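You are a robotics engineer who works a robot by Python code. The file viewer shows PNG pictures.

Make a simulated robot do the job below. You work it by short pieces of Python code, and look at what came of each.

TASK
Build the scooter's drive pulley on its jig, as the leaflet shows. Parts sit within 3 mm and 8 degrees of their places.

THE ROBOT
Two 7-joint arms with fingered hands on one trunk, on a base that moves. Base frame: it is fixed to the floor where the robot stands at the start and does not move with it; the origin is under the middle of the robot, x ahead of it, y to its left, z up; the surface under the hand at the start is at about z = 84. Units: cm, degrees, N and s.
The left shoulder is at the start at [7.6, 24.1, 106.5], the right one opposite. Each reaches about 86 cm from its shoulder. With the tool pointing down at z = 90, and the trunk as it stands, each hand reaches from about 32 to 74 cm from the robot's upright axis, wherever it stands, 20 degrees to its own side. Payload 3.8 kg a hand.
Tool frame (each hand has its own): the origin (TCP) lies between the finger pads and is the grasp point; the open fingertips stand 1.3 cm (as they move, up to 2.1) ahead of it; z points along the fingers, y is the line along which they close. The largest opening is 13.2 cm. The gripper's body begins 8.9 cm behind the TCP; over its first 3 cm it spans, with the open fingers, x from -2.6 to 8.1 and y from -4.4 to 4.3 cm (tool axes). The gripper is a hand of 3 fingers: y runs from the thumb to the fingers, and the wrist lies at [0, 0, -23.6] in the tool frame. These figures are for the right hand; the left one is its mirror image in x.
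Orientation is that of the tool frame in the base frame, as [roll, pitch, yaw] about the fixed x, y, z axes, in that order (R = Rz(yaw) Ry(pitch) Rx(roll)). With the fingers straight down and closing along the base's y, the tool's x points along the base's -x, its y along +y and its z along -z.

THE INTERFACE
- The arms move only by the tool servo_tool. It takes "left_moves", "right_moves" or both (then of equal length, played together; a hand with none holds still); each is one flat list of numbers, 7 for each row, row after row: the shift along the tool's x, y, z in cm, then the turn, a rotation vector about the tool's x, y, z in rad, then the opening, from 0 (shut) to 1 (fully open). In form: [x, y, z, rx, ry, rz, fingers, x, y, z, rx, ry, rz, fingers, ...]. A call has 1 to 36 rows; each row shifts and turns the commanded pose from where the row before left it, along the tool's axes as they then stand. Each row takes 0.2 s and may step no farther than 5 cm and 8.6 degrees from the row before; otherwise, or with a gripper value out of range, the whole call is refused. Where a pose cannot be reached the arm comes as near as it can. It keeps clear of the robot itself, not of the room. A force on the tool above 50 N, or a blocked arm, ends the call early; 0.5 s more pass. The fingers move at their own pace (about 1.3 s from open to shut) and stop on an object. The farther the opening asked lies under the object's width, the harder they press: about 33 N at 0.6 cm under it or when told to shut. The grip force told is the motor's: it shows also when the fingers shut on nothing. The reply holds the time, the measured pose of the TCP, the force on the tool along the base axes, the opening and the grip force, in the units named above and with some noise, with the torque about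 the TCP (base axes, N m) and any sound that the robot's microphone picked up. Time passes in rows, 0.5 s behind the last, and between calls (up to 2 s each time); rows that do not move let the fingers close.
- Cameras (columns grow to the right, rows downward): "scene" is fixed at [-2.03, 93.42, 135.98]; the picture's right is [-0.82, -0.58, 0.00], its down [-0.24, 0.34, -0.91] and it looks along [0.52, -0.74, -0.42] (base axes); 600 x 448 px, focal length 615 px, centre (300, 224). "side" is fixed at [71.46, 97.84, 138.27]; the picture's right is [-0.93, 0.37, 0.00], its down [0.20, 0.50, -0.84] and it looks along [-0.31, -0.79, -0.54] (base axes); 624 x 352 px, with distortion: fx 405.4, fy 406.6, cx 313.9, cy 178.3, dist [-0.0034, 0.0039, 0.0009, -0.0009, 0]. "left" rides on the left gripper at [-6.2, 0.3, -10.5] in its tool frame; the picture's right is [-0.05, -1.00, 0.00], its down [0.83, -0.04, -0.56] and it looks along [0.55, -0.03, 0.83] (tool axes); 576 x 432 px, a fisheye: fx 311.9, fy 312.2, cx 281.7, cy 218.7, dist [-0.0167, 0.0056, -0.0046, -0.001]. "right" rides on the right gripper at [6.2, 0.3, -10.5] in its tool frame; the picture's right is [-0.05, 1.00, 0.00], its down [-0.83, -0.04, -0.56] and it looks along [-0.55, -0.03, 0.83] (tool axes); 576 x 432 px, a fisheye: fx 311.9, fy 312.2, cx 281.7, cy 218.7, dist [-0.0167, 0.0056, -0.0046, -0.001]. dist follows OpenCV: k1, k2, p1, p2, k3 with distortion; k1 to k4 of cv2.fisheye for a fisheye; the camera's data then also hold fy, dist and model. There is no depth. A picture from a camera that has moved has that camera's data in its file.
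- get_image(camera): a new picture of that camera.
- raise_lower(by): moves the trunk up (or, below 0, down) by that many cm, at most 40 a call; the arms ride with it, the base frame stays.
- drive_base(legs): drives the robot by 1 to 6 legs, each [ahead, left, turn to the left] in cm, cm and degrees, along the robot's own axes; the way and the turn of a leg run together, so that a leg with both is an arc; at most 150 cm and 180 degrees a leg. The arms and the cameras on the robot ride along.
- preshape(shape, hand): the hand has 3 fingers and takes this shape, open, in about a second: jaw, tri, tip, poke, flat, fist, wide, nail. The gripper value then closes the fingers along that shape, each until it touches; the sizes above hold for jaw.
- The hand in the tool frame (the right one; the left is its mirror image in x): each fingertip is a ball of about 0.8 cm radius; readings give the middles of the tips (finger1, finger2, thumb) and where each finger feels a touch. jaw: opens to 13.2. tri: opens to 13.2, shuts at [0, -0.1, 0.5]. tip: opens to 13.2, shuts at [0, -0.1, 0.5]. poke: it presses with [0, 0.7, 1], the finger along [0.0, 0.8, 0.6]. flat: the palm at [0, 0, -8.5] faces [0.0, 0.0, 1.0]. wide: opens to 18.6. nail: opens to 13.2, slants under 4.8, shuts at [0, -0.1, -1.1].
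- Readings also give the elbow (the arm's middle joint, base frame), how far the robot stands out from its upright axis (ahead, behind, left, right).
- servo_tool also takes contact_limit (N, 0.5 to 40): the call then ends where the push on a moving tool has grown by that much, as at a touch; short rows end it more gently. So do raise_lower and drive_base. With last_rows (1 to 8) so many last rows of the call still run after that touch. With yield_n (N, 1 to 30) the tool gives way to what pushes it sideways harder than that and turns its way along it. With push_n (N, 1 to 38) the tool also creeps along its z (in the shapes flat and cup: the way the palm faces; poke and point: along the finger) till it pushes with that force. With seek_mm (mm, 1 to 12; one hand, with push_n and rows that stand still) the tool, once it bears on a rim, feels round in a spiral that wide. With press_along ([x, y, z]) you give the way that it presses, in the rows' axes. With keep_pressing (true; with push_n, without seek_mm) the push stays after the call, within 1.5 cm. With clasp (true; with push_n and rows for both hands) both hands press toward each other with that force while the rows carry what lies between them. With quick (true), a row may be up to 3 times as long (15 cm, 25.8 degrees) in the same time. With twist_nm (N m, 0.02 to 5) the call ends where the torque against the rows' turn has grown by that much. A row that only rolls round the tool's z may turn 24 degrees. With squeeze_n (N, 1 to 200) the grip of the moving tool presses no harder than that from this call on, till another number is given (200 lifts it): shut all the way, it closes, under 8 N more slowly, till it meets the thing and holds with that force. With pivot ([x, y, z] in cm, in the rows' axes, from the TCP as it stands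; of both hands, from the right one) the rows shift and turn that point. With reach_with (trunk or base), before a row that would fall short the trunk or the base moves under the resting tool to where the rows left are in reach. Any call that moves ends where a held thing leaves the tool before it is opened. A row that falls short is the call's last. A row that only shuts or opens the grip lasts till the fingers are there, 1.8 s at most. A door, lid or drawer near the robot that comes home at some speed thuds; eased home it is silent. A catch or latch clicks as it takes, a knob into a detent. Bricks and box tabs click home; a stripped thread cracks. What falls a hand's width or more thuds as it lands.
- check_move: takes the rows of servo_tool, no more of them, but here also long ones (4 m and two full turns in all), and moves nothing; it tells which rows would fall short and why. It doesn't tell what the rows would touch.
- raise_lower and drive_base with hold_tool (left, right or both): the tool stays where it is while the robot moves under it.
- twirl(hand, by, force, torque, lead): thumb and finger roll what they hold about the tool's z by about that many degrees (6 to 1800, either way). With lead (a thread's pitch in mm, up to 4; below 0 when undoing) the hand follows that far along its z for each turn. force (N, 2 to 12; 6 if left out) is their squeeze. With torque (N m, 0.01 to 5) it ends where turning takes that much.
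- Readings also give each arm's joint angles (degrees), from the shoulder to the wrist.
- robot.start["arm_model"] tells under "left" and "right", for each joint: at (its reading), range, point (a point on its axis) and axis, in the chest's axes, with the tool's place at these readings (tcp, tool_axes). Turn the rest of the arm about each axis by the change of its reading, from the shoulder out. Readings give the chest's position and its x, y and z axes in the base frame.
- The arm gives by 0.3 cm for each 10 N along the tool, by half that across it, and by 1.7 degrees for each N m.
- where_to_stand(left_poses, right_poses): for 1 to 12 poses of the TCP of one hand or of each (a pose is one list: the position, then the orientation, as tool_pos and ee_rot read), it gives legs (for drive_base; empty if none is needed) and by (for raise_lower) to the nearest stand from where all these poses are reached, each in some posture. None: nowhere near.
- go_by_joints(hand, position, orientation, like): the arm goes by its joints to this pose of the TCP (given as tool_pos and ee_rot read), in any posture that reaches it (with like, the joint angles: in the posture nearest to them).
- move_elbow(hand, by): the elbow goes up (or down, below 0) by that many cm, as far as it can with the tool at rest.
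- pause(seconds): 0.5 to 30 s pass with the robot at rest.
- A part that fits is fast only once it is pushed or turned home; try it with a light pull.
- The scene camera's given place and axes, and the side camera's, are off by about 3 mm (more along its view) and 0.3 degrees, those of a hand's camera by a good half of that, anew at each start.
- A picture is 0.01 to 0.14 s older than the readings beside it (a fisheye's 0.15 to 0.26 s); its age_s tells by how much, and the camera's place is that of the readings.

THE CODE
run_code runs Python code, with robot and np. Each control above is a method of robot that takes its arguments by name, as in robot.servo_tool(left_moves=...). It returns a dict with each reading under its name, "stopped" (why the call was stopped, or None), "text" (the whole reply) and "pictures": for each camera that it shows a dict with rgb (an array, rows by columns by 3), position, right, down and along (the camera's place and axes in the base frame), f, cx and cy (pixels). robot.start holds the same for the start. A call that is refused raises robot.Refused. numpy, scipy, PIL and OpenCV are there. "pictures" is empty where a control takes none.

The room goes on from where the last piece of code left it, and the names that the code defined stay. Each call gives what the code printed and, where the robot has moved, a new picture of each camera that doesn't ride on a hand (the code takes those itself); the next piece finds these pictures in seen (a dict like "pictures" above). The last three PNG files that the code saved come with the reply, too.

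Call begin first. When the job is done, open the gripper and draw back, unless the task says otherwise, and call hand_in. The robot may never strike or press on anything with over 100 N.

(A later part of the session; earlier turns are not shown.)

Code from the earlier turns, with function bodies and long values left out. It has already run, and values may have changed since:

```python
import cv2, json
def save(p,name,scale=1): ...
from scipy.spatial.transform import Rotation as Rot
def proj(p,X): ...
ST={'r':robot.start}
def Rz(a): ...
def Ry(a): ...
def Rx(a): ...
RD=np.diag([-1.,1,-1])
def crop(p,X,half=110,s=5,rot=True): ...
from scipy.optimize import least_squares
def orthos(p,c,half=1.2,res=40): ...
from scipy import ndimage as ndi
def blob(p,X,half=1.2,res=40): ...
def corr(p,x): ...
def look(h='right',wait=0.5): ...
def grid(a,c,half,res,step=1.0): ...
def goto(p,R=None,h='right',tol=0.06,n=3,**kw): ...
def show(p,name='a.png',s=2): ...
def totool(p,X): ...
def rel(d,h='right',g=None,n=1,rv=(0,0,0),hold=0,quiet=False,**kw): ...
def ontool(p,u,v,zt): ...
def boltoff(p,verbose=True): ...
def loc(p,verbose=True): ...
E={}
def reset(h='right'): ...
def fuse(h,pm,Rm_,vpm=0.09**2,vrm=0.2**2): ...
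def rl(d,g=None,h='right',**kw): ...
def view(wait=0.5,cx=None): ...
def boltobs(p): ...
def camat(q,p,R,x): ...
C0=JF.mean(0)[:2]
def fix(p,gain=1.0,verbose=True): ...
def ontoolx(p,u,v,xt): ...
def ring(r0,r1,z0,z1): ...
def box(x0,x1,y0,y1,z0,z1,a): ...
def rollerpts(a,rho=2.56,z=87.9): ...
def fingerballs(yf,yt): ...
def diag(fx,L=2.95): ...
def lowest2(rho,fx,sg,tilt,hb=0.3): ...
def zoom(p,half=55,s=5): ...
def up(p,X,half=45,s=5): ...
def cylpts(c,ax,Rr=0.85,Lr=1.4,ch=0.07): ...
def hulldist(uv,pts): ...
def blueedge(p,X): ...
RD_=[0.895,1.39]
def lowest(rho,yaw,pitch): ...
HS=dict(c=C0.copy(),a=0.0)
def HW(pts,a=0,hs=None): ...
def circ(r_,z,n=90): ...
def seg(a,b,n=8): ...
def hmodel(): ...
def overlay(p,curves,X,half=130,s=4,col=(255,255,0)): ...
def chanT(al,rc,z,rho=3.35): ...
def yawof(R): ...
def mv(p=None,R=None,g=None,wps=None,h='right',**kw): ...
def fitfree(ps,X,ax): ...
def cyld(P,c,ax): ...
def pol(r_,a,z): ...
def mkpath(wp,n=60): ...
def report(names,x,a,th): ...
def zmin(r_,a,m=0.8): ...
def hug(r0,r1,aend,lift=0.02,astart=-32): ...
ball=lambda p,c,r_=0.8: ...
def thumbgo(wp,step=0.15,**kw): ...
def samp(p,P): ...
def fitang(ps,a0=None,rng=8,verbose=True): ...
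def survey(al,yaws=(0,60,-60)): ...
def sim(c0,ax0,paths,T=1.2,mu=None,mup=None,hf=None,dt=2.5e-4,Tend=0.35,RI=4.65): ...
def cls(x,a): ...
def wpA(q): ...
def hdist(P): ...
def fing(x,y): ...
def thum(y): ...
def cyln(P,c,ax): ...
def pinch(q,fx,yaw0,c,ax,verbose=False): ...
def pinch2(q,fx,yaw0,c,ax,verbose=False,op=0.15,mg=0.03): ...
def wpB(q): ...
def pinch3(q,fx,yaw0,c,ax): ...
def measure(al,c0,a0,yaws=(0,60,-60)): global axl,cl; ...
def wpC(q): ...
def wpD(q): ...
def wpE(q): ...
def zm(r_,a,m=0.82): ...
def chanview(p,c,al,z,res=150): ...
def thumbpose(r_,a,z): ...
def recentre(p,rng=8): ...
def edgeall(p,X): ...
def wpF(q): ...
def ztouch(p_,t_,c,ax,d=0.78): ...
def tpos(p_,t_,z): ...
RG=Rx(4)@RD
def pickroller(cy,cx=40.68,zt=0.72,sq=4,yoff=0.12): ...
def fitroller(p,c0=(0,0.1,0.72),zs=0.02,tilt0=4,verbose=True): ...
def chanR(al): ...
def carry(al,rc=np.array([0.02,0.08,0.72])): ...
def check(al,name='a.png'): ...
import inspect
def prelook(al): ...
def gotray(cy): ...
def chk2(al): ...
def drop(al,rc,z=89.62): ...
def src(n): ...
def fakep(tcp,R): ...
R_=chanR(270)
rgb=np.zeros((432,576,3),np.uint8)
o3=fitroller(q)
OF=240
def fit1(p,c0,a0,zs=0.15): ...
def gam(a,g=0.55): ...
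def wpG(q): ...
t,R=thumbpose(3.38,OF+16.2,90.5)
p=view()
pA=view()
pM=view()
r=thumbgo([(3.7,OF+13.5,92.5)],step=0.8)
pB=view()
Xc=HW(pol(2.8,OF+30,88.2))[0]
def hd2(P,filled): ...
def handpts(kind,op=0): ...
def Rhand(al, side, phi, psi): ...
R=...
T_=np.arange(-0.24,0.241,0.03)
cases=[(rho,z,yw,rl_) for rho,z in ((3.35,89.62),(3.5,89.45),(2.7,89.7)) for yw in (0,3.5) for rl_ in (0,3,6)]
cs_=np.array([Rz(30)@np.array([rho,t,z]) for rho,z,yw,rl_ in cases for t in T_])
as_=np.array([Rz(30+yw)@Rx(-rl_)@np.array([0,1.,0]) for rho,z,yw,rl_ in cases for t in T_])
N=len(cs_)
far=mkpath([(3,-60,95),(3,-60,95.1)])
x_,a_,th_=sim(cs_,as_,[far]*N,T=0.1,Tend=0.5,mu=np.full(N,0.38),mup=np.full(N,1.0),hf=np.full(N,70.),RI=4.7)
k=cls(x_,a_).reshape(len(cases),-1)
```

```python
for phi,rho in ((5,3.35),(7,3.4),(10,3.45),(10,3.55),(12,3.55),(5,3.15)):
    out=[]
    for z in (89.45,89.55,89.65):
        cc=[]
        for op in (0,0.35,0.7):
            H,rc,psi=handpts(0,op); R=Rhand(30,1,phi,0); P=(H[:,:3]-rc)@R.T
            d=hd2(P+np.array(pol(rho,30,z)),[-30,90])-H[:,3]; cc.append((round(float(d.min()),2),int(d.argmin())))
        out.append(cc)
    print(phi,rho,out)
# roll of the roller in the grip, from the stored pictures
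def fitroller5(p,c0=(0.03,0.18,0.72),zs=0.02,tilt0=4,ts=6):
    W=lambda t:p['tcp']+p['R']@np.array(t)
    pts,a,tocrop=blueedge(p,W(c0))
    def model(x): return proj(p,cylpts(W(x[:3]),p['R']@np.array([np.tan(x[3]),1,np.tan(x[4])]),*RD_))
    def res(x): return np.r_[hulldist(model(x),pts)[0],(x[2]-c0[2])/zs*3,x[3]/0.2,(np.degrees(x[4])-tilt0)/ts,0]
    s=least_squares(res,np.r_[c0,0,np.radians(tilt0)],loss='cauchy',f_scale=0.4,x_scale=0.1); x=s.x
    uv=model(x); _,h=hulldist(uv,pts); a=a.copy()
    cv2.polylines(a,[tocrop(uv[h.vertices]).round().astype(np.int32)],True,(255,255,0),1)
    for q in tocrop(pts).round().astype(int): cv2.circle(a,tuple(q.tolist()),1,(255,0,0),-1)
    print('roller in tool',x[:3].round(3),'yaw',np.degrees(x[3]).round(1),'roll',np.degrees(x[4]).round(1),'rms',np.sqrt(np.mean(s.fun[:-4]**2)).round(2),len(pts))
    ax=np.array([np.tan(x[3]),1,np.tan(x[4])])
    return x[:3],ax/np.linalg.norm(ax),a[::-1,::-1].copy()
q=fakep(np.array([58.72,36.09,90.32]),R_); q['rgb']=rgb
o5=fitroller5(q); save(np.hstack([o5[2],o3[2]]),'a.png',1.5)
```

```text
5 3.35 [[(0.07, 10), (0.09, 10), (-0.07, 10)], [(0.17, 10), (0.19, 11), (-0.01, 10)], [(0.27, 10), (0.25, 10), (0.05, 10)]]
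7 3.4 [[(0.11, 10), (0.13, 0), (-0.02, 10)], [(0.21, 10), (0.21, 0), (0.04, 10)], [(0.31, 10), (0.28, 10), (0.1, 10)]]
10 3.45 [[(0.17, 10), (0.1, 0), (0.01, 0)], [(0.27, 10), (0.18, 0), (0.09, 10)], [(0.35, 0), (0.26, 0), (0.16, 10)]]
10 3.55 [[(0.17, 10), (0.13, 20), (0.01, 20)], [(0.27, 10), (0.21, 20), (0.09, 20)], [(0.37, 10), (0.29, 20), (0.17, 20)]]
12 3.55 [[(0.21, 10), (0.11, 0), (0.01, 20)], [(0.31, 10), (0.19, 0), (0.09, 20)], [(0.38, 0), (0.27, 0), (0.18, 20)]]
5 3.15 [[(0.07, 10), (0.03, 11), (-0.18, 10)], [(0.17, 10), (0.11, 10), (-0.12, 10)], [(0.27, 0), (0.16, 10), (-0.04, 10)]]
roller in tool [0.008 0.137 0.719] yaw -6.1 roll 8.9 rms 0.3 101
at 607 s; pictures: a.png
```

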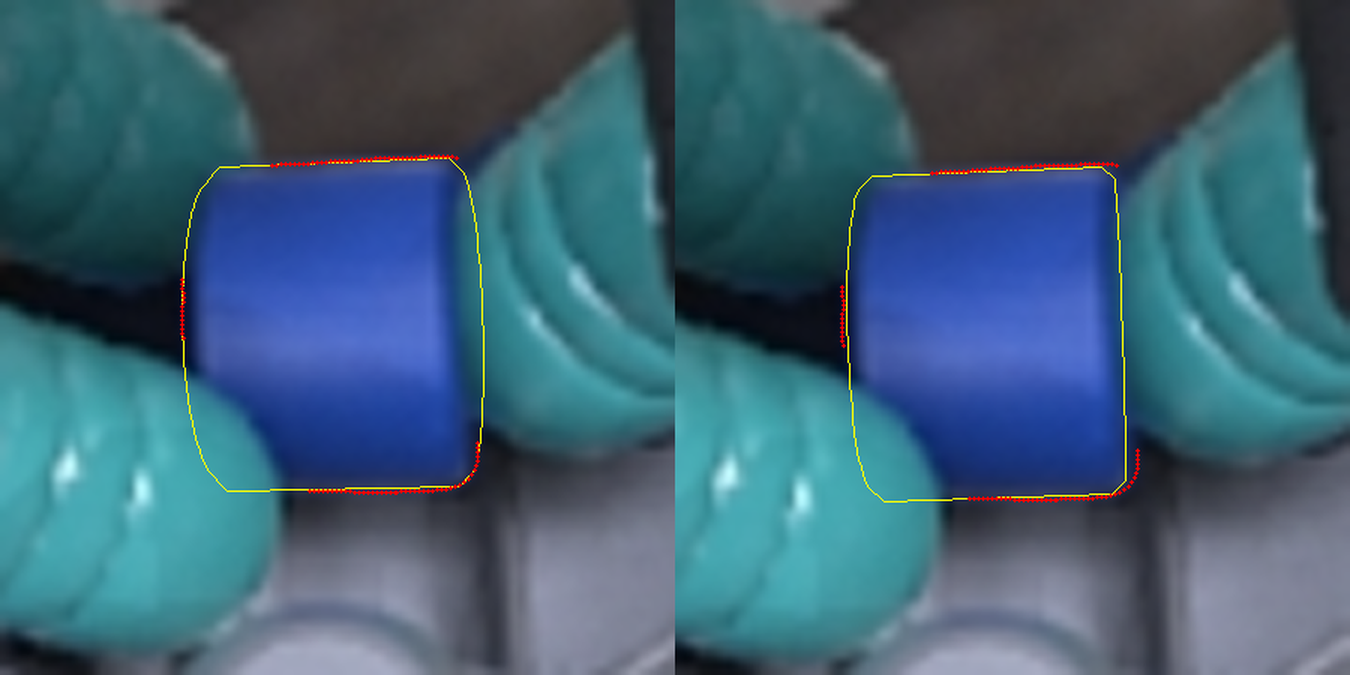

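```python
def unwrap(p,c,ax,ang=np.arange(-75,76,1.0),ss=np.arange(-1.0,1.001,0.01),Rr=0.895):
    ax=ax/np.linalg.norm(ax); v=p['position']-c; v-=ax*(v@ax); v/=np.linalg.norm(v); w=np.cross(ax,v)
    A,S=np.meshgrid(np.radians(ang),ss,indexing='ij')
    P=c+S[...,None]*ax+Rr*(np.cos(A)[...,None]*v+np.sin(A)[...,None]*w)
    uv=proj(p,P.reshape(-1,3)).reshape(A.shape+(2,)).astype(np.float32)
    return cv2.remap(p['rgb'],uv[...,0],uv[...,1],cv2.INTER_CUBIC)
ims=[]
for (cc,yw,rl_) in (((0.01,0.18,0.72),-3.1,4),((0.008,0.137,0.72),-6.1,8.9),((0.01,0.18,0.72),-1,1)):
    u=unwrap(q,q['tcp']+q['R']@np.array(cc),q['R']@np.array([np.tan(np.radians(yw)),1,np.tan(np.radians(rl_))]))
    u=cv2.resize(gam(u,0.7),None,fx=3,fy=4); 
    for s_ in (-0.695,0.695,-0.6,0.6): u[::6,int((s_+1)*300)+1]=(255,255,0)
    ims.append(u)
save(np.hstack(ims),'a.png'); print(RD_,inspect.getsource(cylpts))
```

```text
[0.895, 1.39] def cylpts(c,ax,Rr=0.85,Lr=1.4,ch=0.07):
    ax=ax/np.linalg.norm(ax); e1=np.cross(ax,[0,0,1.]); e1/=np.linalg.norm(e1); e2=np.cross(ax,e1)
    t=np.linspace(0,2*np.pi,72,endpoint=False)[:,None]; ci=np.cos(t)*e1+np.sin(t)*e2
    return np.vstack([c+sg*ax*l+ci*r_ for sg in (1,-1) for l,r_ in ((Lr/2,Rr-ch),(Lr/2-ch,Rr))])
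at 607 s; pictures: a.png
```

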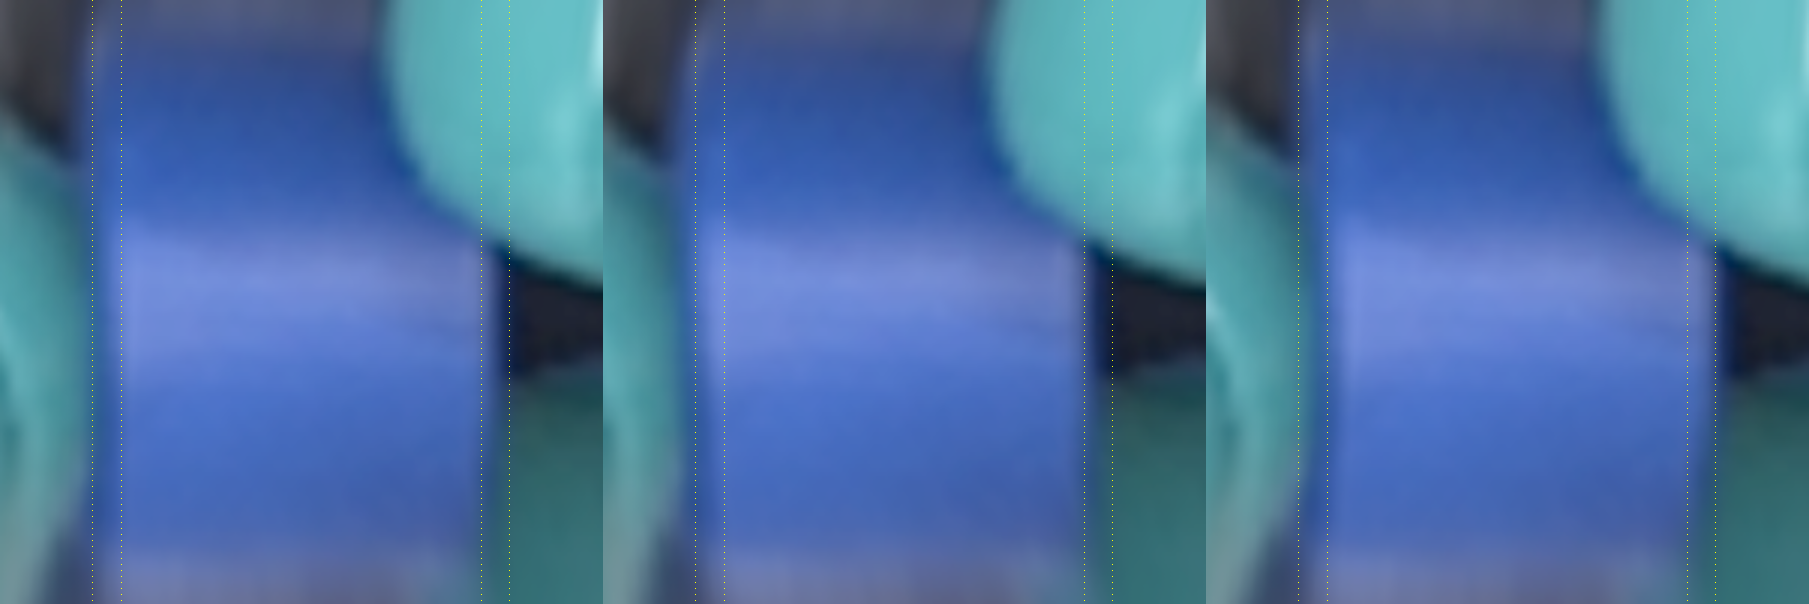

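```python
mv(np.r_[E['right']['p'][:2],95.5],quiet=True)
im=measure(270-360,pol(2.6,270,87.96),[Rz(270)@np.array([0,1.,0])],yaws=(0,-60))
save(im,'b.png')
gotray(32.2)
def pickroller2(cy,cx=40.62,zt=0.72,sq=4,yoff=0.12,R=None):
    R=RG if R is None else R
    tl=np.degrees(np.arcsin(abs(R[2,1])))
    c=np.array([cx,cy,85.72])
    r=mv(c-R@[0,yoff,zt]+[0,0,1.8],R,g=0.18,quiet=True)
    q=view(); o=fitroller(q,c0=R.T@(c-q['tcp']),zs=0.02,tilt0=tl)
    W=q['tcp']+q['R']@o[0]; c=np.r_[W[:2],85.72]; print('roller at',W.round(2))
    r=mv(c-R@[0,yoff,zt],step=0.5,contact_limit=3,quiet=True)
    if r['stopped']: print(r['stopped']); return None
    q0=view(); o0=fitroller(q0,c0=(0,yoff,zt),zs=0.02,tilt0=tl)
    r=rl([0,0,0],g=0,hold=1,squeeze_n=sq); print(r['right_fingertips'],r.get('right_touch'))
    return q0,o0
q0,o0=pickroller2(32.2)
Q=[q0,view()]
r=rl([0,0,0.3],step=0.15); Q.append(view()); print(r['right_fingertips'])
Q.append(view(4)); print(ST['r']['right_fingertips'],ST['r']['right_width'])
Q.append(view(5)); print(ST['r']['right_fingertips'],ST['r']['right_width'])
r=rl([0,0,-0.27],step=0.15); r=rl([0,0,0],g=0.18,hold=1); Q.append(view())
ims=[]
for qq in Q:
    o5=fitroller5(qq)
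    ims.append(gam(crop(qq,qq['tcp']+qq['R']@np.array([0,0.15,0.72]),32,10),0.8))
save(np.vstack([np.hstack(ims[:3]),np.hstack(ims[3:])]),'a.png')
```

```text
housing angle 73.0 offset [0.04 0.11] score 23.6 median 0.9
now r 2.63 a -91 z 87.95 axis(r,t,z) [-0.03  0.98 -0.17] turn 0
roller in tool [-0.11 -0.04  2.48] yaw 0.4 rms 0.36 218
roller at [40.71 32.17 85.72]
roller in tool [0.08 0.11 0.72] yaw 0.8 rms 0.41 245
est [40.69 32.01 86.42] read [40.72, 32.01, 86.55] [176.0, 0.0, 179.8] F [0.06, 0.21, 1.17] w 0.67 gf 4.1 stop None
[[1.21, 1.41, 0.59], [-1.2, 1.26, 0.61], [-0.01, -1.29, 0.51]] [[0.8, 0.84, 0.7], [-0.78, 0.88, 0.82], [-0.03, -0.62, 0.5]]
est [40.64 32.01 86.71] read [40.46, 32.02, 86.66] [176.0, 0.0, 179.8] F [0.6, 0.4, -0.2] w 0.56 gf 4.1 stop None
[[1.24, 1.38, 0.57], [-1.2, 1.26, 0.61], [-0.01, -1.29, 0.51]]
[[1.21, 1.31, 0.57], [-1.2, 1.26, 0.61], [-0.01, -1.29, 0.51]] 0.63
[[1.21, 1.31, 0.57], [-1.2, 1.26, 0.61], [-0.01, -1.29, 0.51]] 0.63
est [40.64 32.   86.46] read [40.61, 31.97, 86.58] [176.0, 0.0, 179.8] F [-0.1, 0.1, 1.2] w 0.64 gf 4.0 stop None
est [40.64 32.   86.46] read [40.6, 31.96, 86.56] [176.0, 0.0, 179.8] F [-0.19, 0.19, 0.37] w 2.25 gf 0.1 stop None
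roller in tool [0.08  0.119 0.72 ] yaw 1.3 roll 3.0 rms 0.45 245
roller in tool [0.059 0.139 0.836] yaw 0.5 roll 7.4 rms 0.12 115
roller in tool [0.092 0.152 0.811] yaw 0.2 roll 9.0 rms 0.12 114
roller in tool [0.137 0.149 0.721] yaw 1.3 roll 7.1 rms 0.2 113
roller in tool [0.138 0.153 0.721] yaw 1.5 roll 6.9 rms 0.19 114
roller in tool [0.155 0.124 0.72 ] yaw 1.2 roll 3.6 rms 0.34 245
at 632 s; pictures: scene, side, b.png, a.png
```

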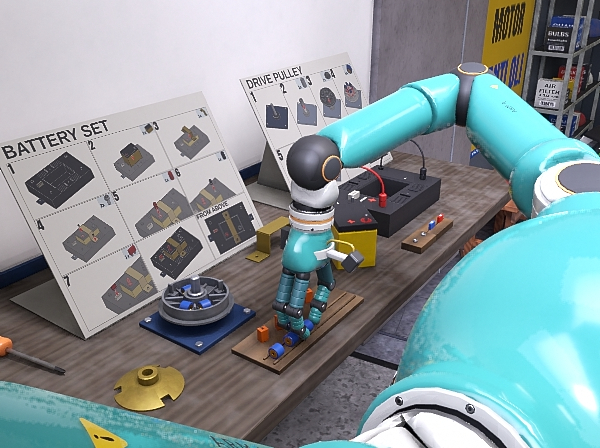

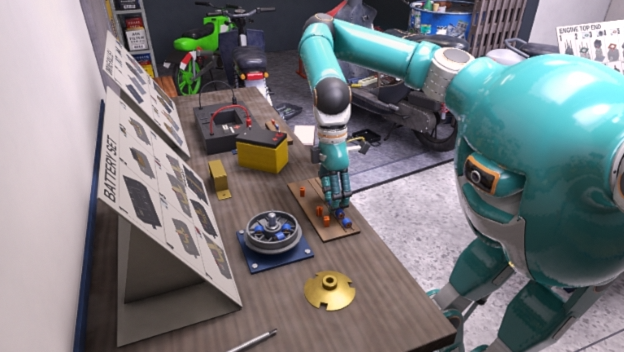

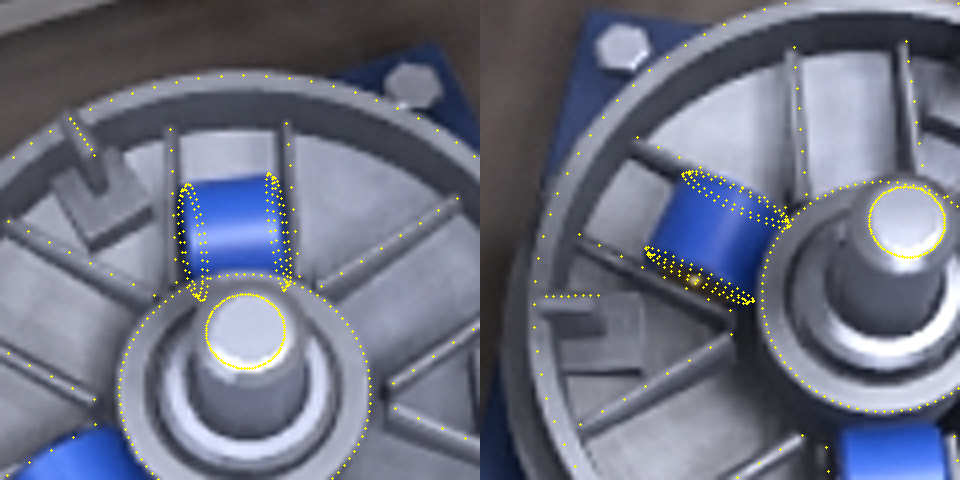

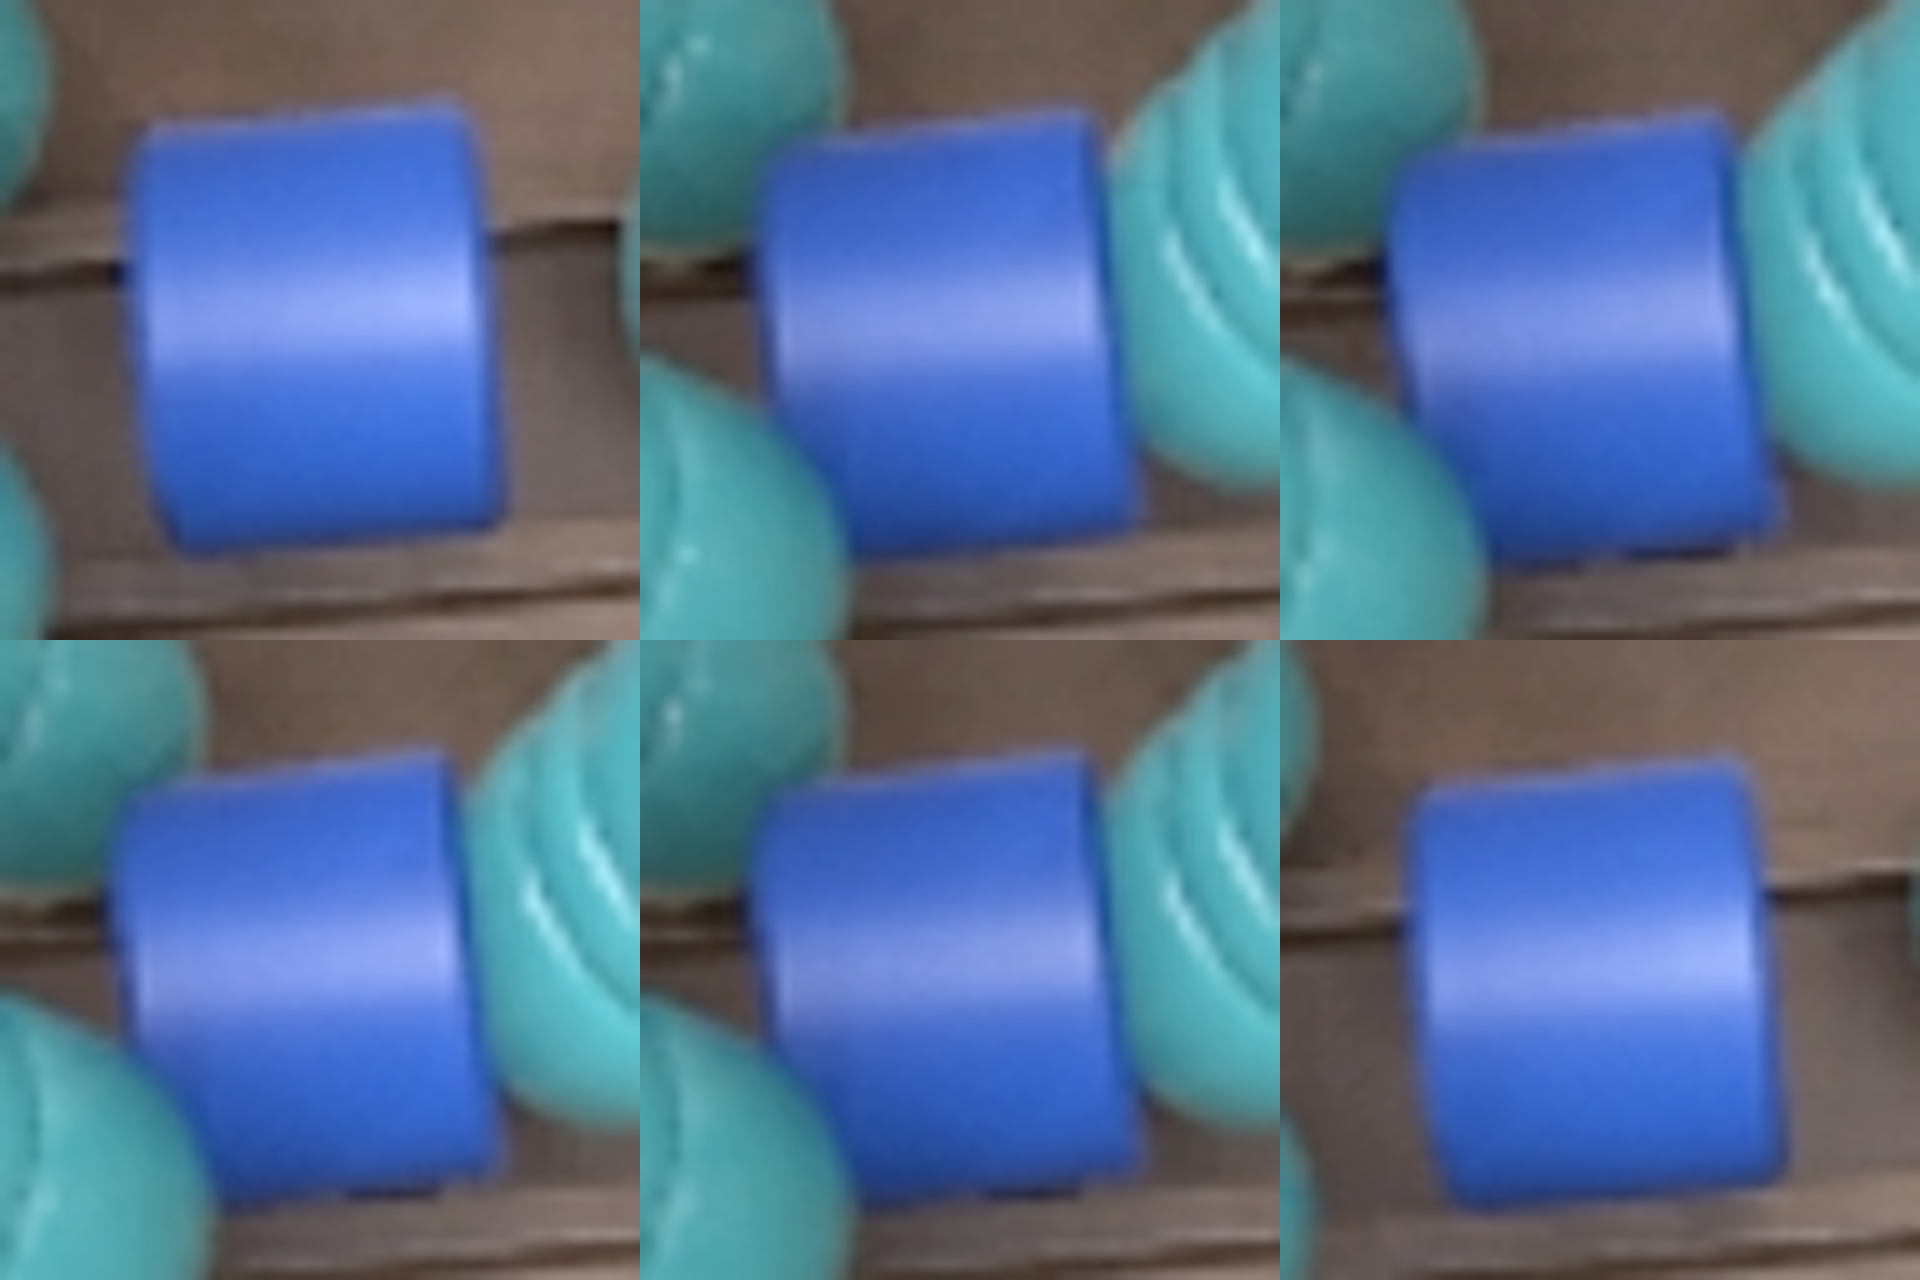

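```python
AXN=np.array([0,1,np.tan(np.radians(8))]); AXN/=np.linalg.norm(AXN); RCN=np.array([0.08,0.15,0.72])
def chanR2(al,ax=AXN,phi=9):
    ccw=(al%120)==30
    B=Rz(al+HS['a'])@Ry(-phi)@(np.eye(3) if ccw else Rz(180))@RD
    v=np.cross(ax,[0,1.,0]); s_=np.linalg.norm(v)
    return B@Rot.from_rotvec(v/s_*np.arcsin(s_)).as_matrix()
def chanT2(al,R,rc,z,rho=3.45,t=0): return HW([rho,t,z],al)[0]-R@rc
def wallprof(p,al):
    ts=np.arange(-1.5,1.501,0.01); rs=np.arange(2.2,4.31,0.05)
    T,R_=np.meshgrid(ts,rs); uv=proj(p,HW(np.c_[R_.ravel(),T.ravel(),np.full(T.size,87.96)],al)).reshape(T.shape+(2,)).astype(np.float32)
    return cv2.remap(p['rgb'],uv[...,0],uv[...,1],cv2.INTER_CUBIC)
def prelook2(al,z=89.6):
    R=chanR2(al); p0=E['right']['p']
    mv(wps=[(np.r_[p0[:2],max(p0[2],94.8)],None,None),(chanT2(al,R,RCN,94.2),R,0.8)],step=3,quiet=True)
    r=mv(chanT2(al,R,RCN,91),step=2,quiet=True); r=mv(chanT2(al,R,RCN,z),step=0.5,contact_limit=4)
    p=view(); x=recentre(p,5)
    lines=[HW(seg([1.95,sg*0.91,87.96],[4.5,sg*0.91,87.96],16),al) for sg in (1,-1)]
    im=overlay(p,hmodel()+lines,HW(pol(1.5,al,88.5))[0],110,4)
    w=cv2.resize(gam(wallprof(p,al),0.7)[::-1,::-1],(903,880),interpolation=cv2.INTER_CUBIC)
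    for t in (-0.91,0.91): w[::8,int((t+1.5)*300+1)]=(255,255,0)
    return p,np.hstack([im,w])
r=rl([0,0,3],step=1,quiet=True)
pref,im=prelook2(150); save(im,'a.png')
```

```text
est [53.44 36.14 90.3 ] read [53.37, 36.1, 90.31] [171.8, 9.1, 42.9] F [0.3, -0.6, 0.2] w 10.36 gf 0.0 stop None
housing angle 73.0 offset [0.09 0.02] score 21.2 median 2.8
at 641 s; pictures: scene, side, a.png
```

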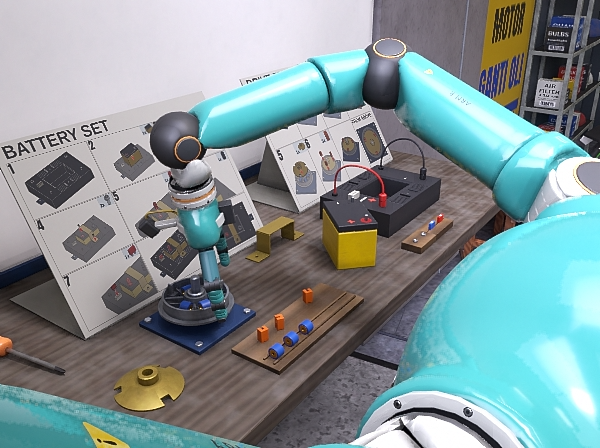

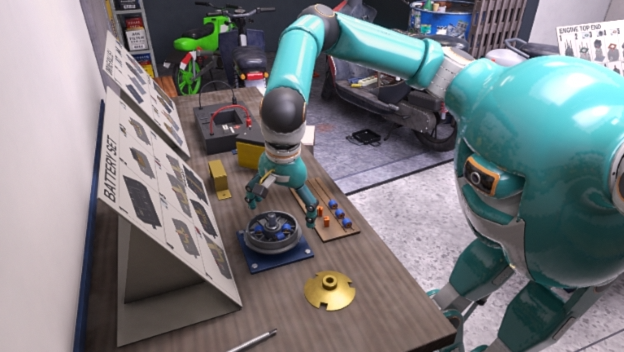

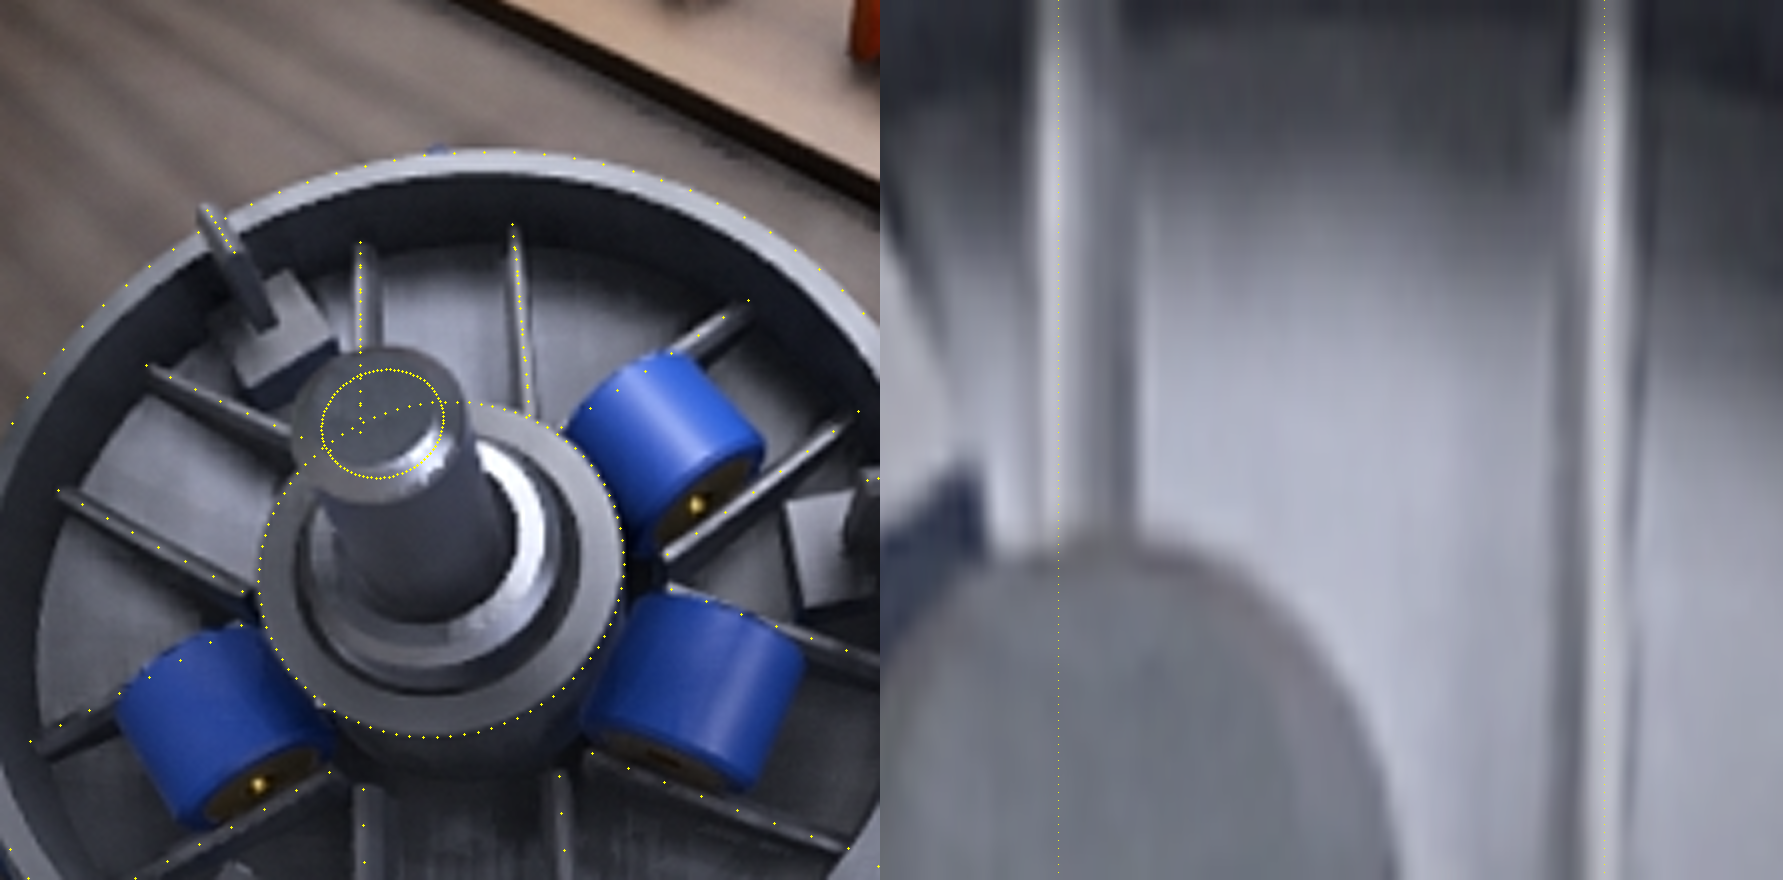

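```python
from scipy.optimize import minimize
def handmask(p,rc=RCN):
    m=np.zeros((432,576),np.uint8)
    H=np.vstack([handpts(0)[0],np.r_[rc,1.2]]); H[:-1,3]+=0.3
    ext=np.array([[s*1.2,4.2+k*0.2,-4.5-k,1.5] for s in (1,-1) for k in range(4)]+[[0,-4.3,-4.5-k,1.6] for k in range(4)])
    for h in np.vstack([H,ext]):
        W=p['tcp']+p['R']@h[:3]; u,v=proj(p,W)[0]; rr=312*h[3]/np.linalg.norm(W-p['position'])*1.05
        cv2.circle(m,(int(u),int(v)),int(rr),1,-1)
    return m>0
def regfit(p,pref,al):
    base=[np.vstack([seg([2.1,sg*0.91+o,87.96],[4.4,sg*0.91+o,87.96],30)@Rz(a+HS['a']).T for a in range(30,360,60) for sg in (1,-1)]) for o in (0,0.15,-0.15)]
    G=[np.log(8+cv2.GaussianBlur(q['rgb'].astype(np.float32)[...,0],(0,0),0.5)) for q in (p,pref)]
    def resp(q,g,c):
        v=[]
        for b in base:
            uv=proj(q,b+np.r_[c,0]); v.append(ndi.map_coordinates(g,[uv[:,1],uv[:,0]],order=3,mode='nearest',prefilter=False))
        return np.minimum(v[0]-v[1],v[0]-v[2]),2*v[0]-v[1]-v[2]
    uv=proj(p,base[0]+np.r_[HS['c'],0]).round().astype(int); ins=(uv[:,0]>3)&(uv[:,0]<572)&(uv[:,1]>3)&(uv[:,1]<428)
    ok=ins&~handmask(p)[uv[:,1].clip(0,431),uv[:,0].clip(0,575)]&(resp(pref,G[1],HS['c'])[0]>0.06)
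    out=[]
    for q,g in ((p,G[0]),(pref,G[1])):
        f=lambda d:-np.clip(resp(q,g,HS['c']+d)[1][ok],-0.3,1.0).mean()
        D=[np.array([a,b]) for a in np.arange(-.18,.19,.06) for b in np.arange(-.18,.19,.06)]; d0=min(D,key=f)
        o=minimize(f,d0,method='Nelder-Mead',options=dict(initial_simplex=d0+np.array([[0,0],[.03,0],[0,.03]]),xatol=0.002,fatol=1e-4)); out.append((o.x,-o.fun))
    d=out[0][0]-out[1][0]; dl=(Rz(-al-HS['a'])@np.r_[d,0])[:2]
    print('reg: n',ok.sum(),'shift (r,t)',dl.round(3),'ref',out[1][0].round(3),'scores %.2f %.2f'%(out[0][1],out[1][1]))
    return np.r_[d,0]
def chk3(al,pref):
    p=view(); d=regfit(p,pref,al)
    E['right']['p']=E['right']['p']-d; E['right']['vp']=0.015**2; p['position']=p['position']-d; p['tcp']=p['tcp']-d
    o=fitroller5(p,c0=RCN,zs=0.01,tilt0=7,ts=4); ax=o[1]+[0,0,0.012]; ax/=np.linalg.norm(ax); W=p['tcp']+p['R']@o[0]
    loc_=Rz(-al-HS['a'])@(W-np.r_[HS['c'],0]); a_=Rz(-al-HS['a'])@p['R']@ax; a_*=np.sign(a_[1])
    print('chan frame',loc_.round(3),'yaw %.1f roll %.1f'%tuple(np.degrees(a_[[0,2]])),'w',ST['r']['right_width'])
    lines=[HW(seg([1.95,sg*0.91,87.96],[4.5,sg*0.91,87.96],16),a) for sg in (1,-1) for a in (al,)]
    im=overlay(p,hmodel()+lines,W,110,4)
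    return p,o[0],ax,loc_,np.hstack([im,cv2.resize(o[2],(880,880))])
def carry2(al,z=90.0):
    R=chanR2(al); p0=E['right']['p']
    return mv(wps=[(p0+[0,0,2],None,None),(np.r_[p0[:2]+[2,1],94.8],None,None),(chanT2(al,R,RCN,94.0),R,None),(chanT2(al,R,RCN,91),None,None),(chanT2(al,R,RCN,z+0.3),None,None),(chanT2(al,R,RCN,z),None,None)],step=3)
gotray(32.2); q0,o0=pickroller2(32.17,40.7)
al=150; carry2(al,89.8); p,rc,ax,loc_,im=chk3(al,pref); save(im,'a.png')
```

```text
roller in tool [0.22 0.01 2.5 ] yaw 0.4 rms 0.32 219
roller at [40.5  32.16 85.72]
roller in tool [-0.08  0.09  0.72] yaw 0.7 rms 0.38 245
est [40.49 32.   86.43] read [40.5, 31.99, 86.46] [175.9, 0.1, -179.9] F [0.0, 0.23, 1.0] w 1.0 gf 4.2 stop None
[[1.27, 1.29, 0.45], [-1.21, 1.36, 0.45], [-0.04, -1.4, 0.39]] [[0.71, 0.86, 0.68], [-1.01, 0.98, 0.87], [0.02, -0.46, 0.44]]
est [53.57 36.15 90.48] read [53.61, 36.2, 90.46] [171.7, 8.8, 43.2] F [-0.3, 0.6, -0.3] w 0.95 gf 3.9 stop None
reg: n 191 shift (r,t) [-0.041 -0.038] ref [0.004 0.009] scores 0.76 0.90
roller in tool [-0.118  0.219  0.72 ] yaw -4.7 roll 6.7 rms 3.37 116
chan frame [ 3.627  0.096 89.824] yaw 4.4 roll 1.5 w 0.95
at 656 s; pictures: scene, side, a.png
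```

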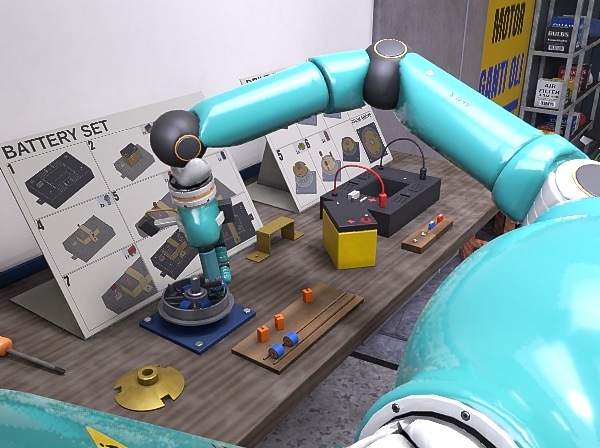

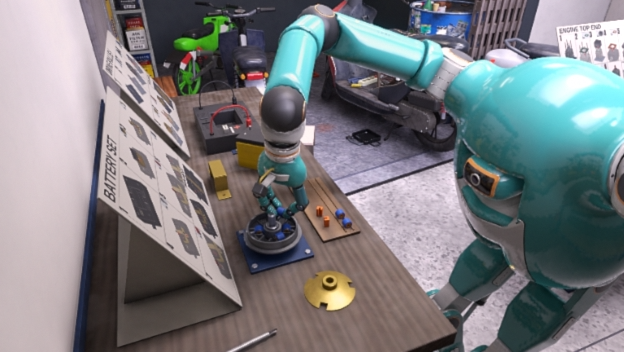

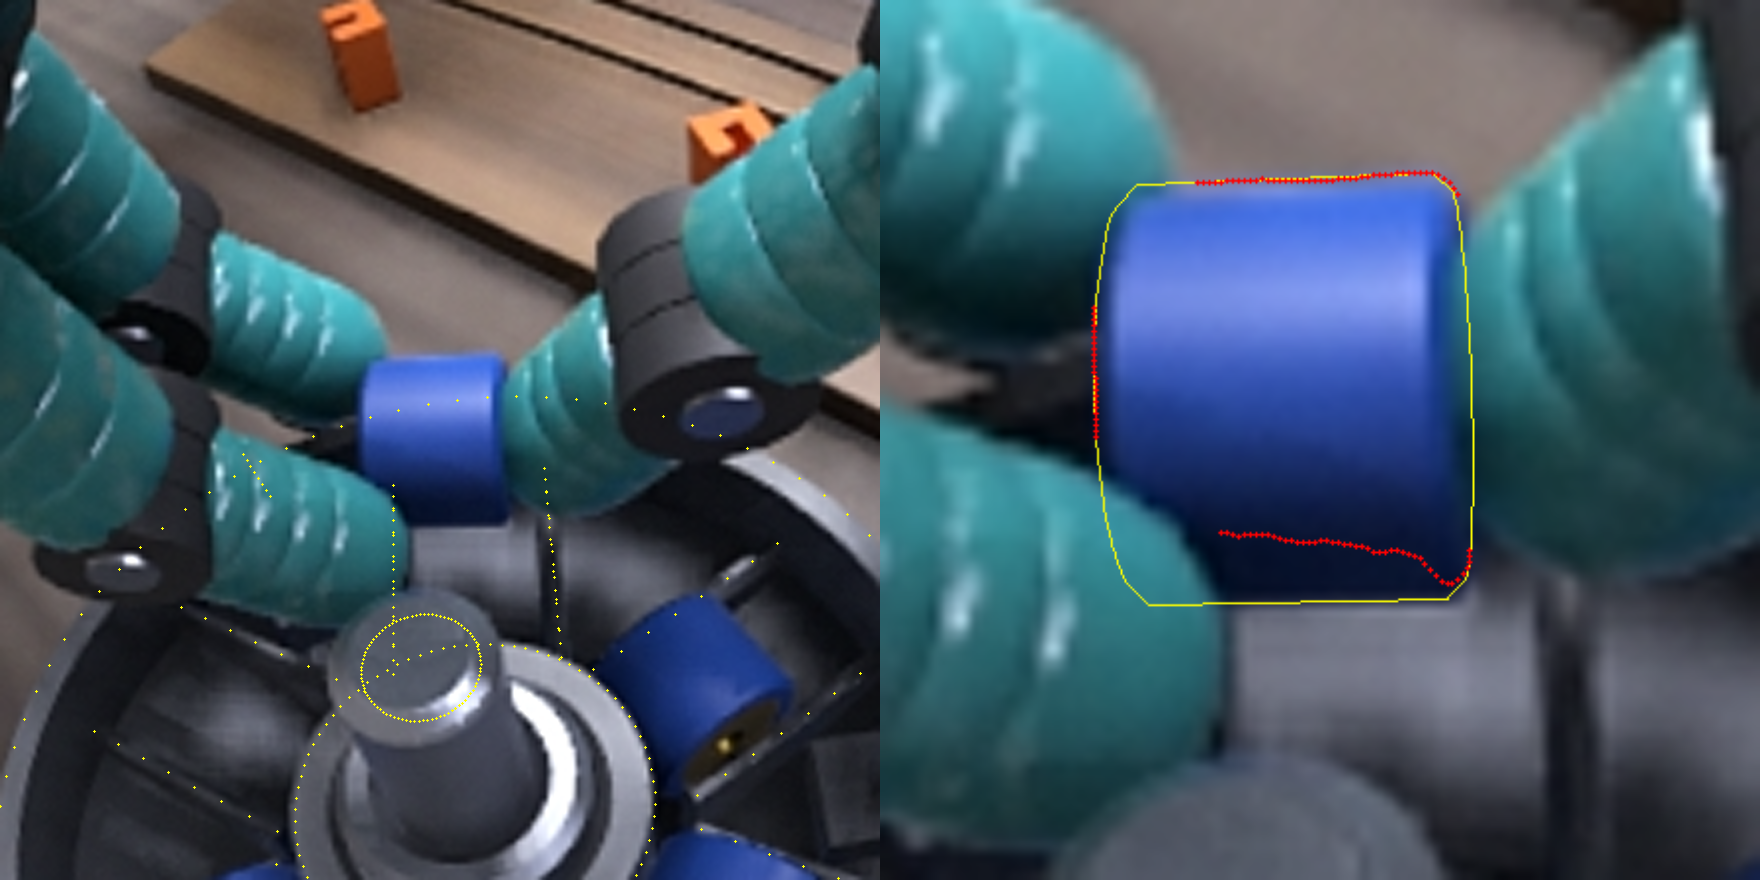

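```python
def align(al,rc,ax,z=89.55,t=0.0,rot=True):
    R=chanR2(al,ax) if rot else E['right']['R']
    rho=3.45+0.8*((0.08-rc[0]) if (al%120)==30 else (rc[0]-0.08))
    r=mv(chanT2(al,R,rc,z,rho,t),R,step=0.15,rstep=2,hold=3,nofuse=True); return r
r=align(al,rc,ax); print(r.get('right_touch'))
p,rc,ax,loc_,im=chk3(al,pref); save(im,'a.png')
```

```text
est [53.5  36.16 90.21] read [53.51, 36.24, 90.19] [173.5, 9.6, 47.5] F [0.86, 0.21, 0.78] w 0.96 gf 2.8 stop None
[[0.57, 0.91, 0.61], [-1.04, 0.84, 0.51], [-0.17, -0.87, 0.71]]
reg: n 188 shift (r,t) [0.048 0.026] ref [0.003 0.009] scores 0.75 0.90
roller in tool [-0.136  0.214  0.72 ] yaw -5.5 roll 5.5 rms 3.25 111
chan frame [ 3.5790e+00 -3.0000e-02  8.9552e+01] yaw 0.6 roll 1.2 w 0.96
at 658 s; pictures: scene, side, a.png
```

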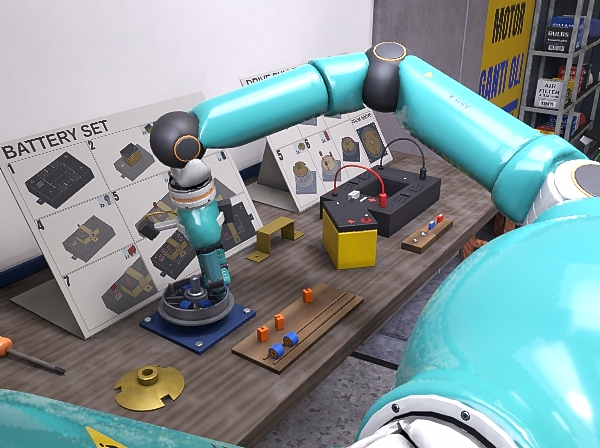

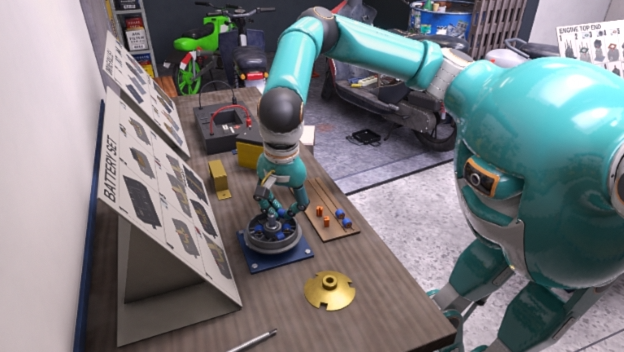

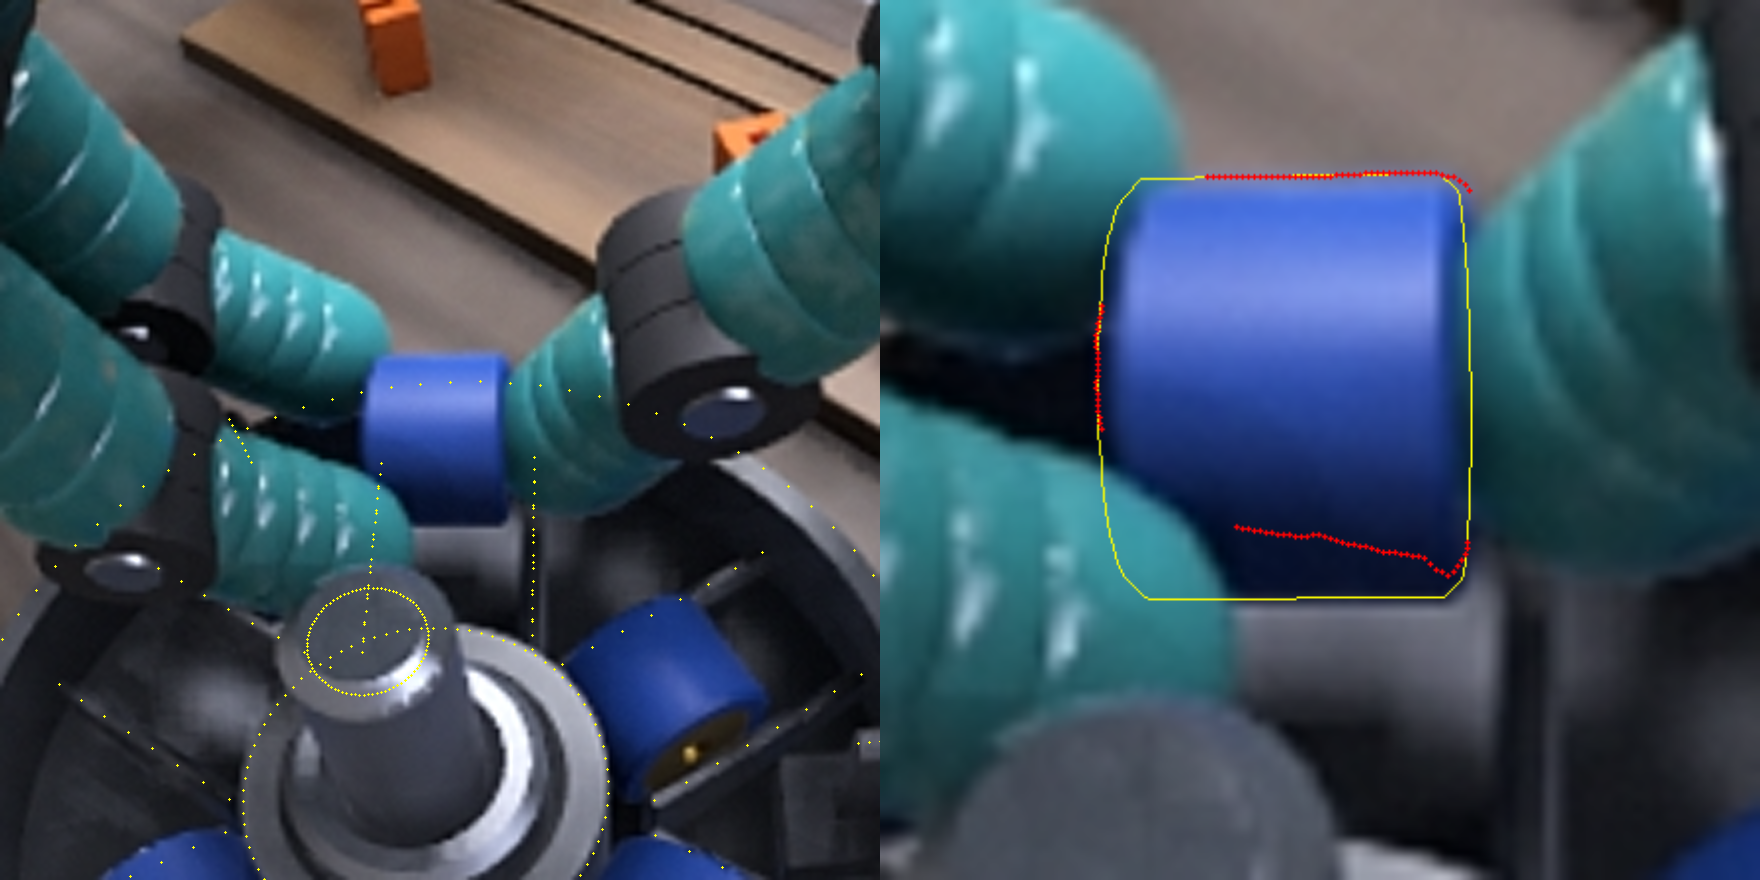

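```python
def release():
    r=rl([0,0,0],g=0.16,hold=2)
    p=view(); W=p['tcp']+p['R']@RCN; im1=crop(p,W,110,3)
    r=mv(wps=[(E['right']['p']+[0,0,2.0],None,None),(E['right']['p']+[0,0,2.2],None,0.7)],step=1,hold=1,quiet=True)
    p=view(); x=recentre(p,6)
    return np.hstack([im1,overlay(p,hmodel(),np.r_[C0,88.5],110,3)])
r=rl(Rz(al+HS['a'])@np.array([0,0.025,0.08]),hold=3,nofuse=True)
p,rc,ax,loc_,im=chk3(al,pref); save(im,'b.png'); PRE4=p
if abs(loc_[1]-0.005)<0.03:
    save(release(),'a.png')
```

```text
est [53.54 36.19 90.29] read [53.51, 36.26, 90.23] [173.5, 9.6, 47.5] F [0.35, -0.03, -0.09] w 0.96 gf 2.5 stop None
reg: n 190 shift (r,t) [-0.002  0.019] ref [0.003 0.009] scores 0.71 0.90
roller in tool [-0.133  0.202  0.72 ] yaw -6.5 roll 4.8 rms 3.34 115
chan frame [ 3.5790e+00 -3.5000e-02  8.9631e+01] yaw 1.5 roll 2.1 w 0.96
at 660 s; pictures: scene, side, b.png
```

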